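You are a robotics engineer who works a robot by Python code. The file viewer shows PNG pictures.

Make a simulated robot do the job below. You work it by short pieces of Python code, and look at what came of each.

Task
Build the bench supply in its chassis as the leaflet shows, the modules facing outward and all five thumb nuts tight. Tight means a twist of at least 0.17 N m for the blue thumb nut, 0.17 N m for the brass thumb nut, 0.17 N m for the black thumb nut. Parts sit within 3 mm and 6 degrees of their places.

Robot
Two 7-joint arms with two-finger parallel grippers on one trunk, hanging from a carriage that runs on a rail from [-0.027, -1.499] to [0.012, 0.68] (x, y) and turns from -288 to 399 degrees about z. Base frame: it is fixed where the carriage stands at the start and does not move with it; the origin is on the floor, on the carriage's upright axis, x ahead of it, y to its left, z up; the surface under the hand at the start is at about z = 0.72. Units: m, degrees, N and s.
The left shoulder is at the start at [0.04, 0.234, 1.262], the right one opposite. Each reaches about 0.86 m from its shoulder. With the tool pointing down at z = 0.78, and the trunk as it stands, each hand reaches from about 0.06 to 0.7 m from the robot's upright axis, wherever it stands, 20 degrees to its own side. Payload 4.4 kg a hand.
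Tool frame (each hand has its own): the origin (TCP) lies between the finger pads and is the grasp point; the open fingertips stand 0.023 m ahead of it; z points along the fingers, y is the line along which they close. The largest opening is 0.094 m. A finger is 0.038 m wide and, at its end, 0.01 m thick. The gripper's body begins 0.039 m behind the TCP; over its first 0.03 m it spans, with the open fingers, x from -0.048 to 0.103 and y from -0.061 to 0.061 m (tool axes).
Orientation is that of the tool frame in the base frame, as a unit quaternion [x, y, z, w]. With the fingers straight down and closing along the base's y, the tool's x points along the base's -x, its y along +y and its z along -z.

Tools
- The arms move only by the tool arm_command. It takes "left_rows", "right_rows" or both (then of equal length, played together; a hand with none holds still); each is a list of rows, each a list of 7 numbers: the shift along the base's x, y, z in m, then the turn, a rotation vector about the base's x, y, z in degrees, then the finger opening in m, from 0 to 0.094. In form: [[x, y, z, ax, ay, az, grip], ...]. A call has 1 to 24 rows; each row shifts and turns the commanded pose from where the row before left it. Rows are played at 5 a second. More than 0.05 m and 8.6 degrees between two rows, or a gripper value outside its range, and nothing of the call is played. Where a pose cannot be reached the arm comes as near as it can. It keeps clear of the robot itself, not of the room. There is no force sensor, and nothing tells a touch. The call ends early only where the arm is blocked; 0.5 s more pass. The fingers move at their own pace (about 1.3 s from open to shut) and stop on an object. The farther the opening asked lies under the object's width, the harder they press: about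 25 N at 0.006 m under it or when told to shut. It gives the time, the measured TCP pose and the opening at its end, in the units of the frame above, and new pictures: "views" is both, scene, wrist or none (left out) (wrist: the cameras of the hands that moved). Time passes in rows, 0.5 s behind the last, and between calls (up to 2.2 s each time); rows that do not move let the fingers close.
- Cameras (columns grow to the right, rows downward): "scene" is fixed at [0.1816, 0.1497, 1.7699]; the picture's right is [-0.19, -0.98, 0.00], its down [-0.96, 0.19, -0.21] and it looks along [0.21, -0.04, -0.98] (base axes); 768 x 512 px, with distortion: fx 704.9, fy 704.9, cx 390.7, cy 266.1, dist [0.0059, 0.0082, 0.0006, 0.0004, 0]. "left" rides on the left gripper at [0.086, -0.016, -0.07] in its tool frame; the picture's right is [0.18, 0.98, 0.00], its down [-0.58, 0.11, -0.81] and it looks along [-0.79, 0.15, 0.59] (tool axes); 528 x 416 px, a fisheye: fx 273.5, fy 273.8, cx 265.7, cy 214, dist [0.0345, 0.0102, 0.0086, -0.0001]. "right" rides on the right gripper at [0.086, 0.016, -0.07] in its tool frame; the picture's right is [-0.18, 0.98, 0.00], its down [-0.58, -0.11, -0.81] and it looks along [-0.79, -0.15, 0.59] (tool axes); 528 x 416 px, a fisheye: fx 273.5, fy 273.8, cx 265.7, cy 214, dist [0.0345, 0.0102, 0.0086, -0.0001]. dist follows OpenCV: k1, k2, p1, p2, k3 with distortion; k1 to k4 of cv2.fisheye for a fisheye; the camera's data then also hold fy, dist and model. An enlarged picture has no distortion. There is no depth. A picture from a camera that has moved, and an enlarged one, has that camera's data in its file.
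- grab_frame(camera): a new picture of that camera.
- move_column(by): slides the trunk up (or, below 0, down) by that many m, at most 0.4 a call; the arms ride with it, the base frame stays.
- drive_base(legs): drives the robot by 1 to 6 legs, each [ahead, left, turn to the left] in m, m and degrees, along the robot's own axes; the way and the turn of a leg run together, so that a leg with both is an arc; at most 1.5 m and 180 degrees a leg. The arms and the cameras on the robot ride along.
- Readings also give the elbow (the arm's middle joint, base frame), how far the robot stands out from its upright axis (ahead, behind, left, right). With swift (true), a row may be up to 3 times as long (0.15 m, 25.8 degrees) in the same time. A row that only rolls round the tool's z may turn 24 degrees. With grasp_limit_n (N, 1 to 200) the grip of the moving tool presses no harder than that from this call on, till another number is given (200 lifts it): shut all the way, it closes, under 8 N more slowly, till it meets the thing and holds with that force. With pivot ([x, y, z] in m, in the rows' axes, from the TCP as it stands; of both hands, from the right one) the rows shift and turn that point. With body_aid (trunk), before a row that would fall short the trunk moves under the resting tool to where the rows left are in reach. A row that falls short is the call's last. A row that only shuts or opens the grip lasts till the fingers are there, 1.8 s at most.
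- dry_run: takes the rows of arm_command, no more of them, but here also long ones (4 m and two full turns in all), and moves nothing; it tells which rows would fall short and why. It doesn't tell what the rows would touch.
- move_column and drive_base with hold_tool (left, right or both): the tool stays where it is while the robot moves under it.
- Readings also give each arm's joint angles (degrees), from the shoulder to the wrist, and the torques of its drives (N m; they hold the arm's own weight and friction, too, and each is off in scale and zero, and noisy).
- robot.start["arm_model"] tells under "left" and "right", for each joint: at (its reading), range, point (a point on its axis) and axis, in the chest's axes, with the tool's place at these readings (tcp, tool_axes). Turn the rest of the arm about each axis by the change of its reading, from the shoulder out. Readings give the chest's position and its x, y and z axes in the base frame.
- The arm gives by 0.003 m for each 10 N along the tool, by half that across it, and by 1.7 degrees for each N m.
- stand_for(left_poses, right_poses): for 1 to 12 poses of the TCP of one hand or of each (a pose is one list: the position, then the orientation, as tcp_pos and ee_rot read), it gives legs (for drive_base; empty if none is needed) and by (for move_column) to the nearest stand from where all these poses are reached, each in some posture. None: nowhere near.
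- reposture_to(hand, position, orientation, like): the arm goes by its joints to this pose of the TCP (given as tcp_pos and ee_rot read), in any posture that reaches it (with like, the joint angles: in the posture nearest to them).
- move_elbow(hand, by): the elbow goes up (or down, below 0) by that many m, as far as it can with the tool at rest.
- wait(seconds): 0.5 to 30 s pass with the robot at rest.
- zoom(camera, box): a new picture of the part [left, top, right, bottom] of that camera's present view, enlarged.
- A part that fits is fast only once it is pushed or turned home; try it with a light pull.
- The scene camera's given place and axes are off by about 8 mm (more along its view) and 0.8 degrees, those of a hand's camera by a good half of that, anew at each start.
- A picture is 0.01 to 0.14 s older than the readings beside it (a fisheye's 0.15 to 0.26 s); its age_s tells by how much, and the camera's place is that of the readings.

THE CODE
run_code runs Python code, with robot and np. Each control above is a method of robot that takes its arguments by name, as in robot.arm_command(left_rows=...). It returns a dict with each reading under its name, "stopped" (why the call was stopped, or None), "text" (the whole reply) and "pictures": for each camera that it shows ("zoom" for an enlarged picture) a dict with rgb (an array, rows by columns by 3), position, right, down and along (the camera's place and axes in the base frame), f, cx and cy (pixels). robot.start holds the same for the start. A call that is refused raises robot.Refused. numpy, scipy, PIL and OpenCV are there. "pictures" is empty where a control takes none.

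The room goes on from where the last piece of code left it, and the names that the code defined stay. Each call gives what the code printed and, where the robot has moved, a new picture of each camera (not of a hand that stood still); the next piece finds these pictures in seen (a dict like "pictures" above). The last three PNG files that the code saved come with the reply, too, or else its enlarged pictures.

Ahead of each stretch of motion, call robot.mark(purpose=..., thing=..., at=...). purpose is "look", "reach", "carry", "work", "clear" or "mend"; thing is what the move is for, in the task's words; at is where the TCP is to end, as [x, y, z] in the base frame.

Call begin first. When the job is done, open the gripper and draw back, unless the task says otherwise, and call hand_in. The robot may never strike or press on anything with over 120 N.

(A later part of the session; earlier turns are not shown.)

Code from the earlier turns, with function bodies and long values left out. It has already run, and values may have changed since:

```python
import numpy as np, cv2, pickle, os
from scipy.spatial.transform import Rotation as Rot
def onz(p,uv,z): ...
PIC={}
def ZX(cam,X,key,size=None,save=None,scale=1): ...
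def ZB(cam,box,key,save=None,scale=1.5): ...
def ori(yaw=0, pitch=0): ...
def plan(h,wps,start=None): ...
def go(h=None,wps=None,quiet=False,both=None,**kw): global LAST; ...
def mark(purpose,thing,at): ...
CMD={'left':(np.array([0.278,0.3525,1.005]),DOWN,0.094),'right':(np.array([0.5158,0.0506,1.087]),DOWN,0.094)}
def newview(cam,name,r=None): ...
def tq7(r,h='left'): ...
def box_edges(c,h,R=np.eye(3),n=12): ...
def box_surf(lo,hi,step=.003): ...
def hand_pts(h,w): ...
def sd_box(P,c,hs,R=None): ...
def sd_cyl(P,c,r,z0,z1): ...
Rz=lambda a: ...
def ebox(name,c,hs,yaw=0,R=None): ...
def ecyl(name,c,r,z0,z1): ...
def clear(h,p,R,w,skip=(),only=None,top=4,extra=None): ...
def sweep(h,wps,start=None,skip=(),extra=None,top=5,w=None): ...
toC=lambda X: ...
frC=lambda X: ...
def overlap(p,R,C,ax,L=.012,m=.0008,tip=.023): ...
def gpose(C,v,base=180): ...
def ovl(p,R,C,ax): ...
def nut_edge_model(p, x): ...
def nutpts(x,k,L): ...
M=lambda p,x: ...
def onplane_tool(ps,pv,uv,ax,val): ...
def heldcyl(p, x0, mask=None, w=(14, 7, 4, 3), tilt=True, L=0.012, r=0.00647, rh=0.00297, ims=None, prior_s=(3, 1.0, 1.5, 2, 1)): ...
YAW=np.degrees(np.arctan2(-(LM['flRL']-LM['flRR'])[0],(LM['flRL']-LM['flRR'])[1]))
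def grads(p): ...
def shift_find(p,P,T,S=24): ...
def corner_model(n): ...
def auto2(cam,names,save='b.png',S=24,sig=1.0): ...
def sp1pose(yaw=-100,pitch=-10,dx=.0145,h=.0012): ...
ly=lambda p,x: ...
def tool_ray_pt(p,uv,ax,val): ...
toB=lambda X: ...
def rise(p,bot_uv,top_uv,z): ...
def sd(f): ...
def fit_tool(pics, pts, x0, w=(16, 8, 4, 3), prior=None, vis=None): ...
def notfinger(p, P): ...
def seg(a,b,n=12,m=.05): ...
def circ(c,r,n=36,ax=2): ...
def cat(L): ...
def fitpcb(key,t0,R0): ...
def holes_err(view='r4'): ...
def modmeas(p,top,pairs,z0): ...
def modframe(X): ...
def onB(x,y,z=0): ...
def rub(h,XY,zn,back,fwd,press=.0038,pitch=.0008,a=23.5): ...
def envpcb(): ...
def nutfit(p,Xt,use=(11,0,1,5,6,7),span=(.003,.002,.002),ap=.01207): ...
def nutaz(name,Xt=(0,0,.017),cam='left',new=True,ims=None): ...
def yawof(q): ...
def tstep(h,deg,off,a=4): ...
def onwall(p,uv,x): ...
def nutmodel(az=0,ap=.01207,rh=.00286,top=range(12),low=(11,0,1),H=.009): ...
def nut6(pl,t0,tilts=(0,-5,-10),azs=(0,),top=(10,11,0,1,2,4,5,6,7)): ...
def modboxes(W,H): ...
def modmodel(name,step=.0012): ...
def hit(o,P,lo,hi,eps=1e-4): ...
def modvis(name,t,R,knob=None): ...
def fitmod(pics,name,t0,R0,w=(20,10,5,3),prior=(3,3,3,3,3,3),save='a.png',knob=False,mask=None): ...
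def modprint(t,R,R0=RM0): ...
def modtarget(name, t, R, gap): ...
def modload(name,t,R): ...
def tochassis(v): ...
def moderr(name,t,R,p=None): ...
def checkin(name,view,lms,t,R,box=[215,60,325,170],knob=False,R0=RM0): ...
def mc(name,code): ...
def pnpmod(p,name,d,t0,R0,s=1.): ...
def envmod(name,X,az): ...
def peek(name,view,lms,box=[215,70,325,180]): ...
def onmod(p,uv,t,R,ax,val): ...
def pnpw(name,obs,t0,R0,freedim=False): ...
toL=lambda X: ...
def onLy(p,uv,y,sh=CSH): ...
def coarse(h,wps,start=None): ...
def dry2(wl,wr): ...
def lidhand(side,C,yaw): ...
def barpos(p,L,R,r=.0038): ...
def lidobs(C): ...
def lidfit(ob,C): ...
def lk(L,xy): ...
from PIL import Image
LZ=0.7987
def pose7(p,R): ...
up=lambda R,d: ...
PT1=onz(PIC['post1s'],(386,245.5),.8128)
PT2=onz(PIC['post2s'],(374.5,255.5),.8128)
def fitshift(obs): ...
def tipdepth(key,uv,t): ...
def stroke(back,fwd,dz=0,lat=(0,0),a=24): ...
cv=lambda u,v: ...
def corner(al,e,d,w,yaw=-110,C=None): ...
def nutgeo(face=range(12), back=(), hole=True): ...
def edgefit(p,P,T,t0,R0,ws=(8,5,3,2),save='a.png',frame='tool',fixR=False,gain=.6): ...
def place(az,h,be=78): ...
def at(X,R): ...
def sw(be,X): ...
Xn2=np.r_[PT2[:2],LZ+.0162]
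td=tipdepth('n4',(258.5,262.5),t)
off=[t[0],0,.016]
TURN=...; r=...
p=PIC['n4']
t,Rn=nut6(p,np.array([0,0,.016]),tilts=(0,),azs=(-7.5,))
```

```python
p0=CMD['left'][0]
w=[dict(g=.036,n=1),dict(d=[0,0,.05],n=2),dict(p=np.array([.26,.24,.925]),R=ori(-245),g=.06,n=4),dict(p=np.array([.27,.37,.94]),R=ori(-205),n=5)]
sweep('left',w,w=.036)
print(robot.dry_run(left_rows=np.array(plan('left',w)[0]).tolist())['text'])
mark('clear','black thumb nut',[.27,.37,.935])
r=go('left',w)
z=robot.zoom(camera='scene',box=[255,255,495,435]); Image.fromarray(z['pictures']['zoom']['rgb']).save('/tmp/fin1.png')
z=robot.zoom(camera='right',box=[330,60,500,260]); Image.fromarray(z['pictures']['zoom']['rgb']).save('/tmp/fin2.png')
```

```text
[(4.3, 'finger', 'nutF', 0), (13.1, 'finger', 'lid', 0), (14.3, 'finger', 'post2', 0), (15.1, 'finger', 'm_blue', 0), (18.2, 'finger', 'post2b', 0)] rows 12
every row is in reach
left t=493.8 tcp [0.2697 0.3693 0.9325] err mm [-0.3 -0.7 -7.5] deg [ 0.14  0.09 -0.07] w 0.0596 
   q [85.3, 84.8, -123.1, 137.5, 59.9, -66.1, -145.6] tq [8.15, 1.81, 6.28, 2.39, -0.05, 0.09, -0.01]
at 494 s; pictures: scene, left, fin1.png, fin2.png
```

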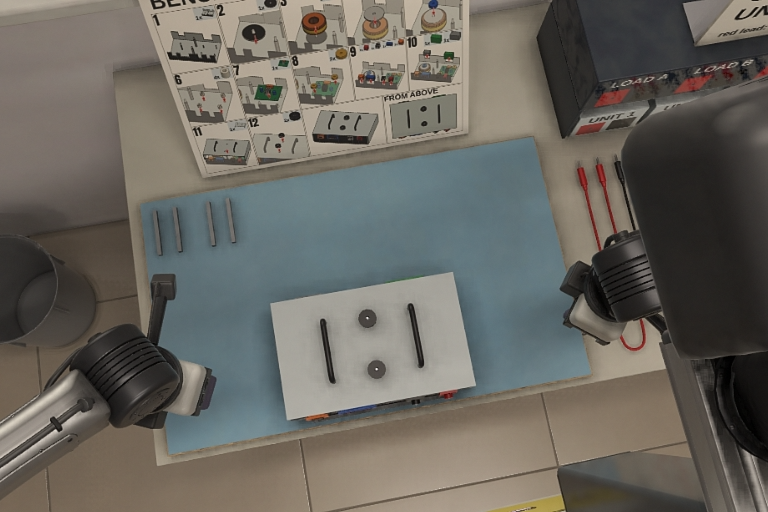

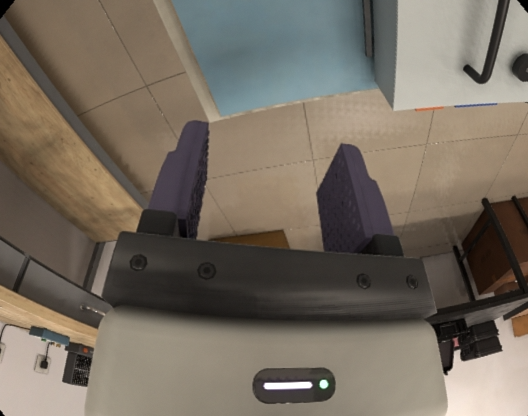

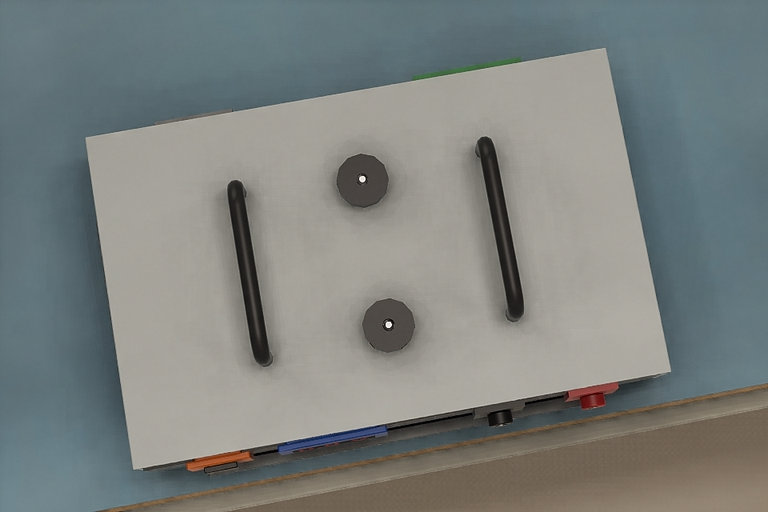

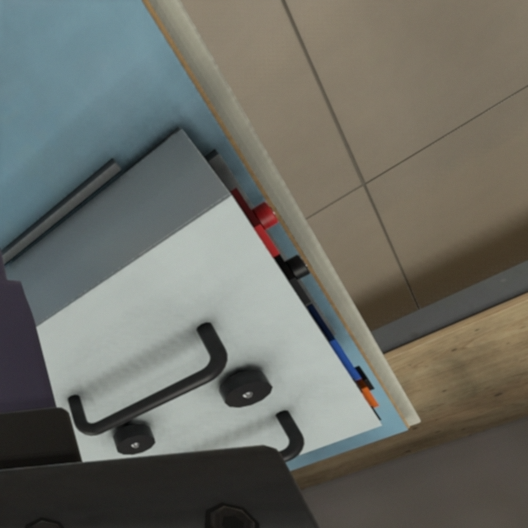

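```python
a=robot.start['pictures']['scene']['rgb']; b=robot.grab_frame(camera='scene')['pictures']['scene']['rgb']
Image.fromarray(np.vstack([a,b])).save('/tmp/cmp.png')
Pf,Tf=nutgeo()
for nm,X in (('rear',PT1),('front',PT2)):
    ZX('scene',X,'f'+nm,size=36); p=PIC['f'+nm]
    best=None
    for a0 in (0,10,20):
        R0_=Rot.from_euler('z',a0,degrees=True)*Rot.from_euler('x',180,degrees=True)
        tt,RR=edgefit(p,Pf,Tf,np.r_[X[:2],LZ+.013],R0_,ws=(8,5,3,2),frame='base',save=f'/tmp/f{nm}{a0}.png' if a0==10 else None)
        print(nm,a0,tt,RR.apply([0,0,1]).round(3),round(np.degrees(np.arctan2(*RR.apply([1,0,0])[1::-1]))%30,1))
ZB('scene',[255,255,495,435],'fl',scale=1); p=PIC['fl']
C_=np.array([onz(p,u,LZ) for u in ((86,137),(605,48),(670,372),(133,469))]); print('lid centre',C_.mean(0),'posts mid',(PT1+PT2)/2)
d=C_[0]-C_[1]; print('lid yaw',np.degrees(np.arctan2(d[1],d[0]))-90,YAW)
```

```text
med res 0.2 101 108
rear 0 [0.3184 0.1339 0.8099] [ 0.008  0.003 -1.   ] 7.8
med res 0.179 101 108
rear 10 [0.3184 0.1339 0.8097] [ 0.009  0.002 -1.   ] 7.8
med res 0.189 101 108
rear 20 [0.3184 0.1339 0.8098] [ 0.007 -0.001 -1.   ] 7.7
med res 0.236 108 108
front 0 [0.2483 0.1353 0.8111] [-0.013  0.006 -1.   ] 1.1
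med res 0.213 108 108
front 10 [0.2483 0.1353 0.811 ] [-0.014  0.001 -1.   ] 1.2
med res 0.174 108 108
front 20 [0.2483 0.1353 0.8108] [-0.006 -0.001 -1.   ] 1.2
lid centre [0.2835 0.1346 0.7987] posts mid [0.2834 0.1348 0.8128]
lid yaw -1.5619125527420294 -1.0991527520676982
at 494 s; pictures: cmp.png, frear10.png, ffront10.png
```

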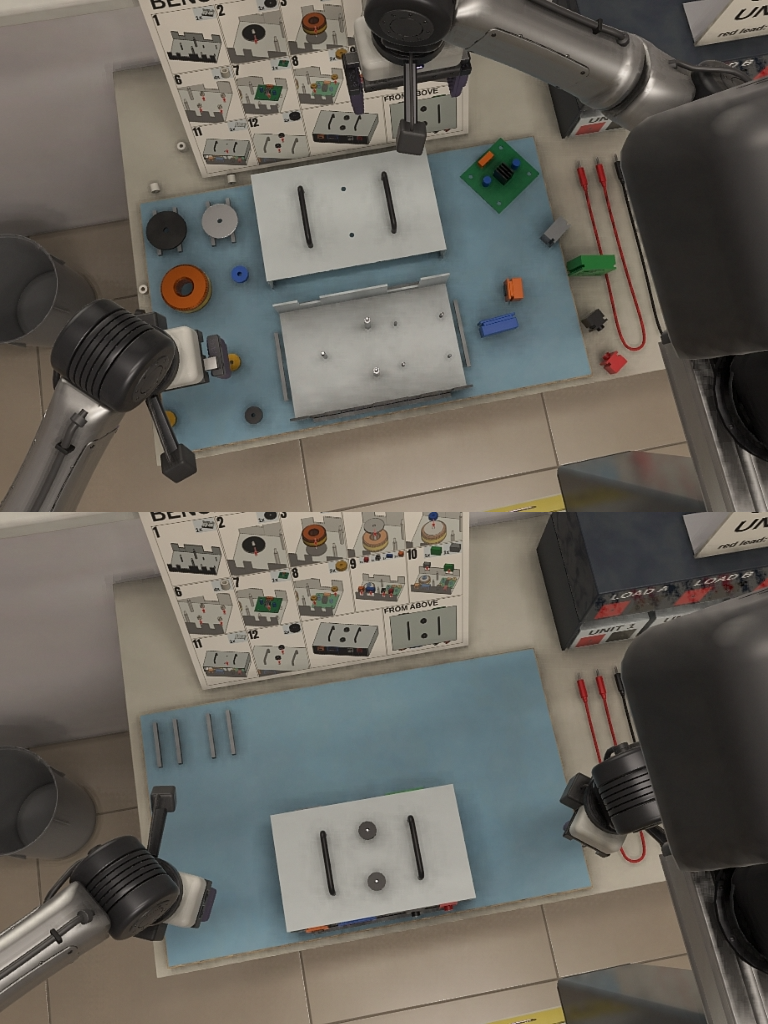

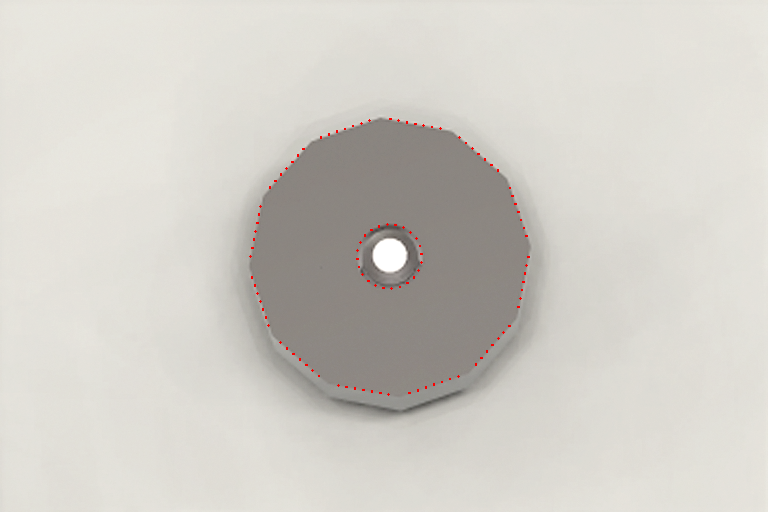

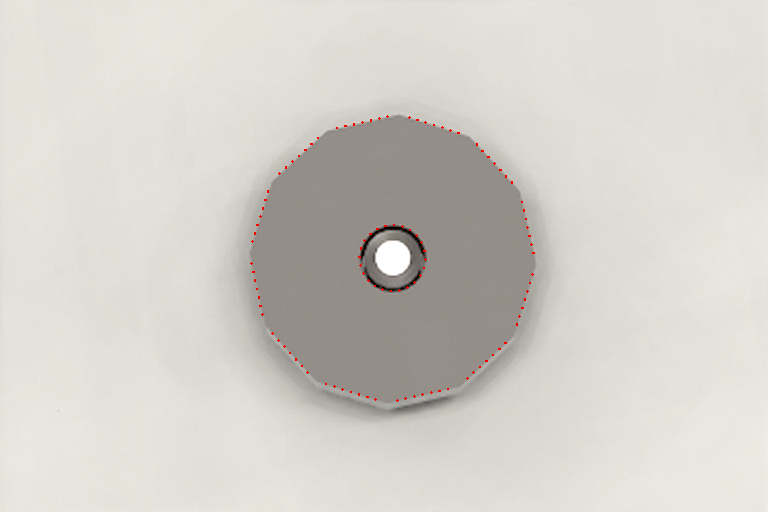

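Request:
hand_in()

```text
Handed in.
```

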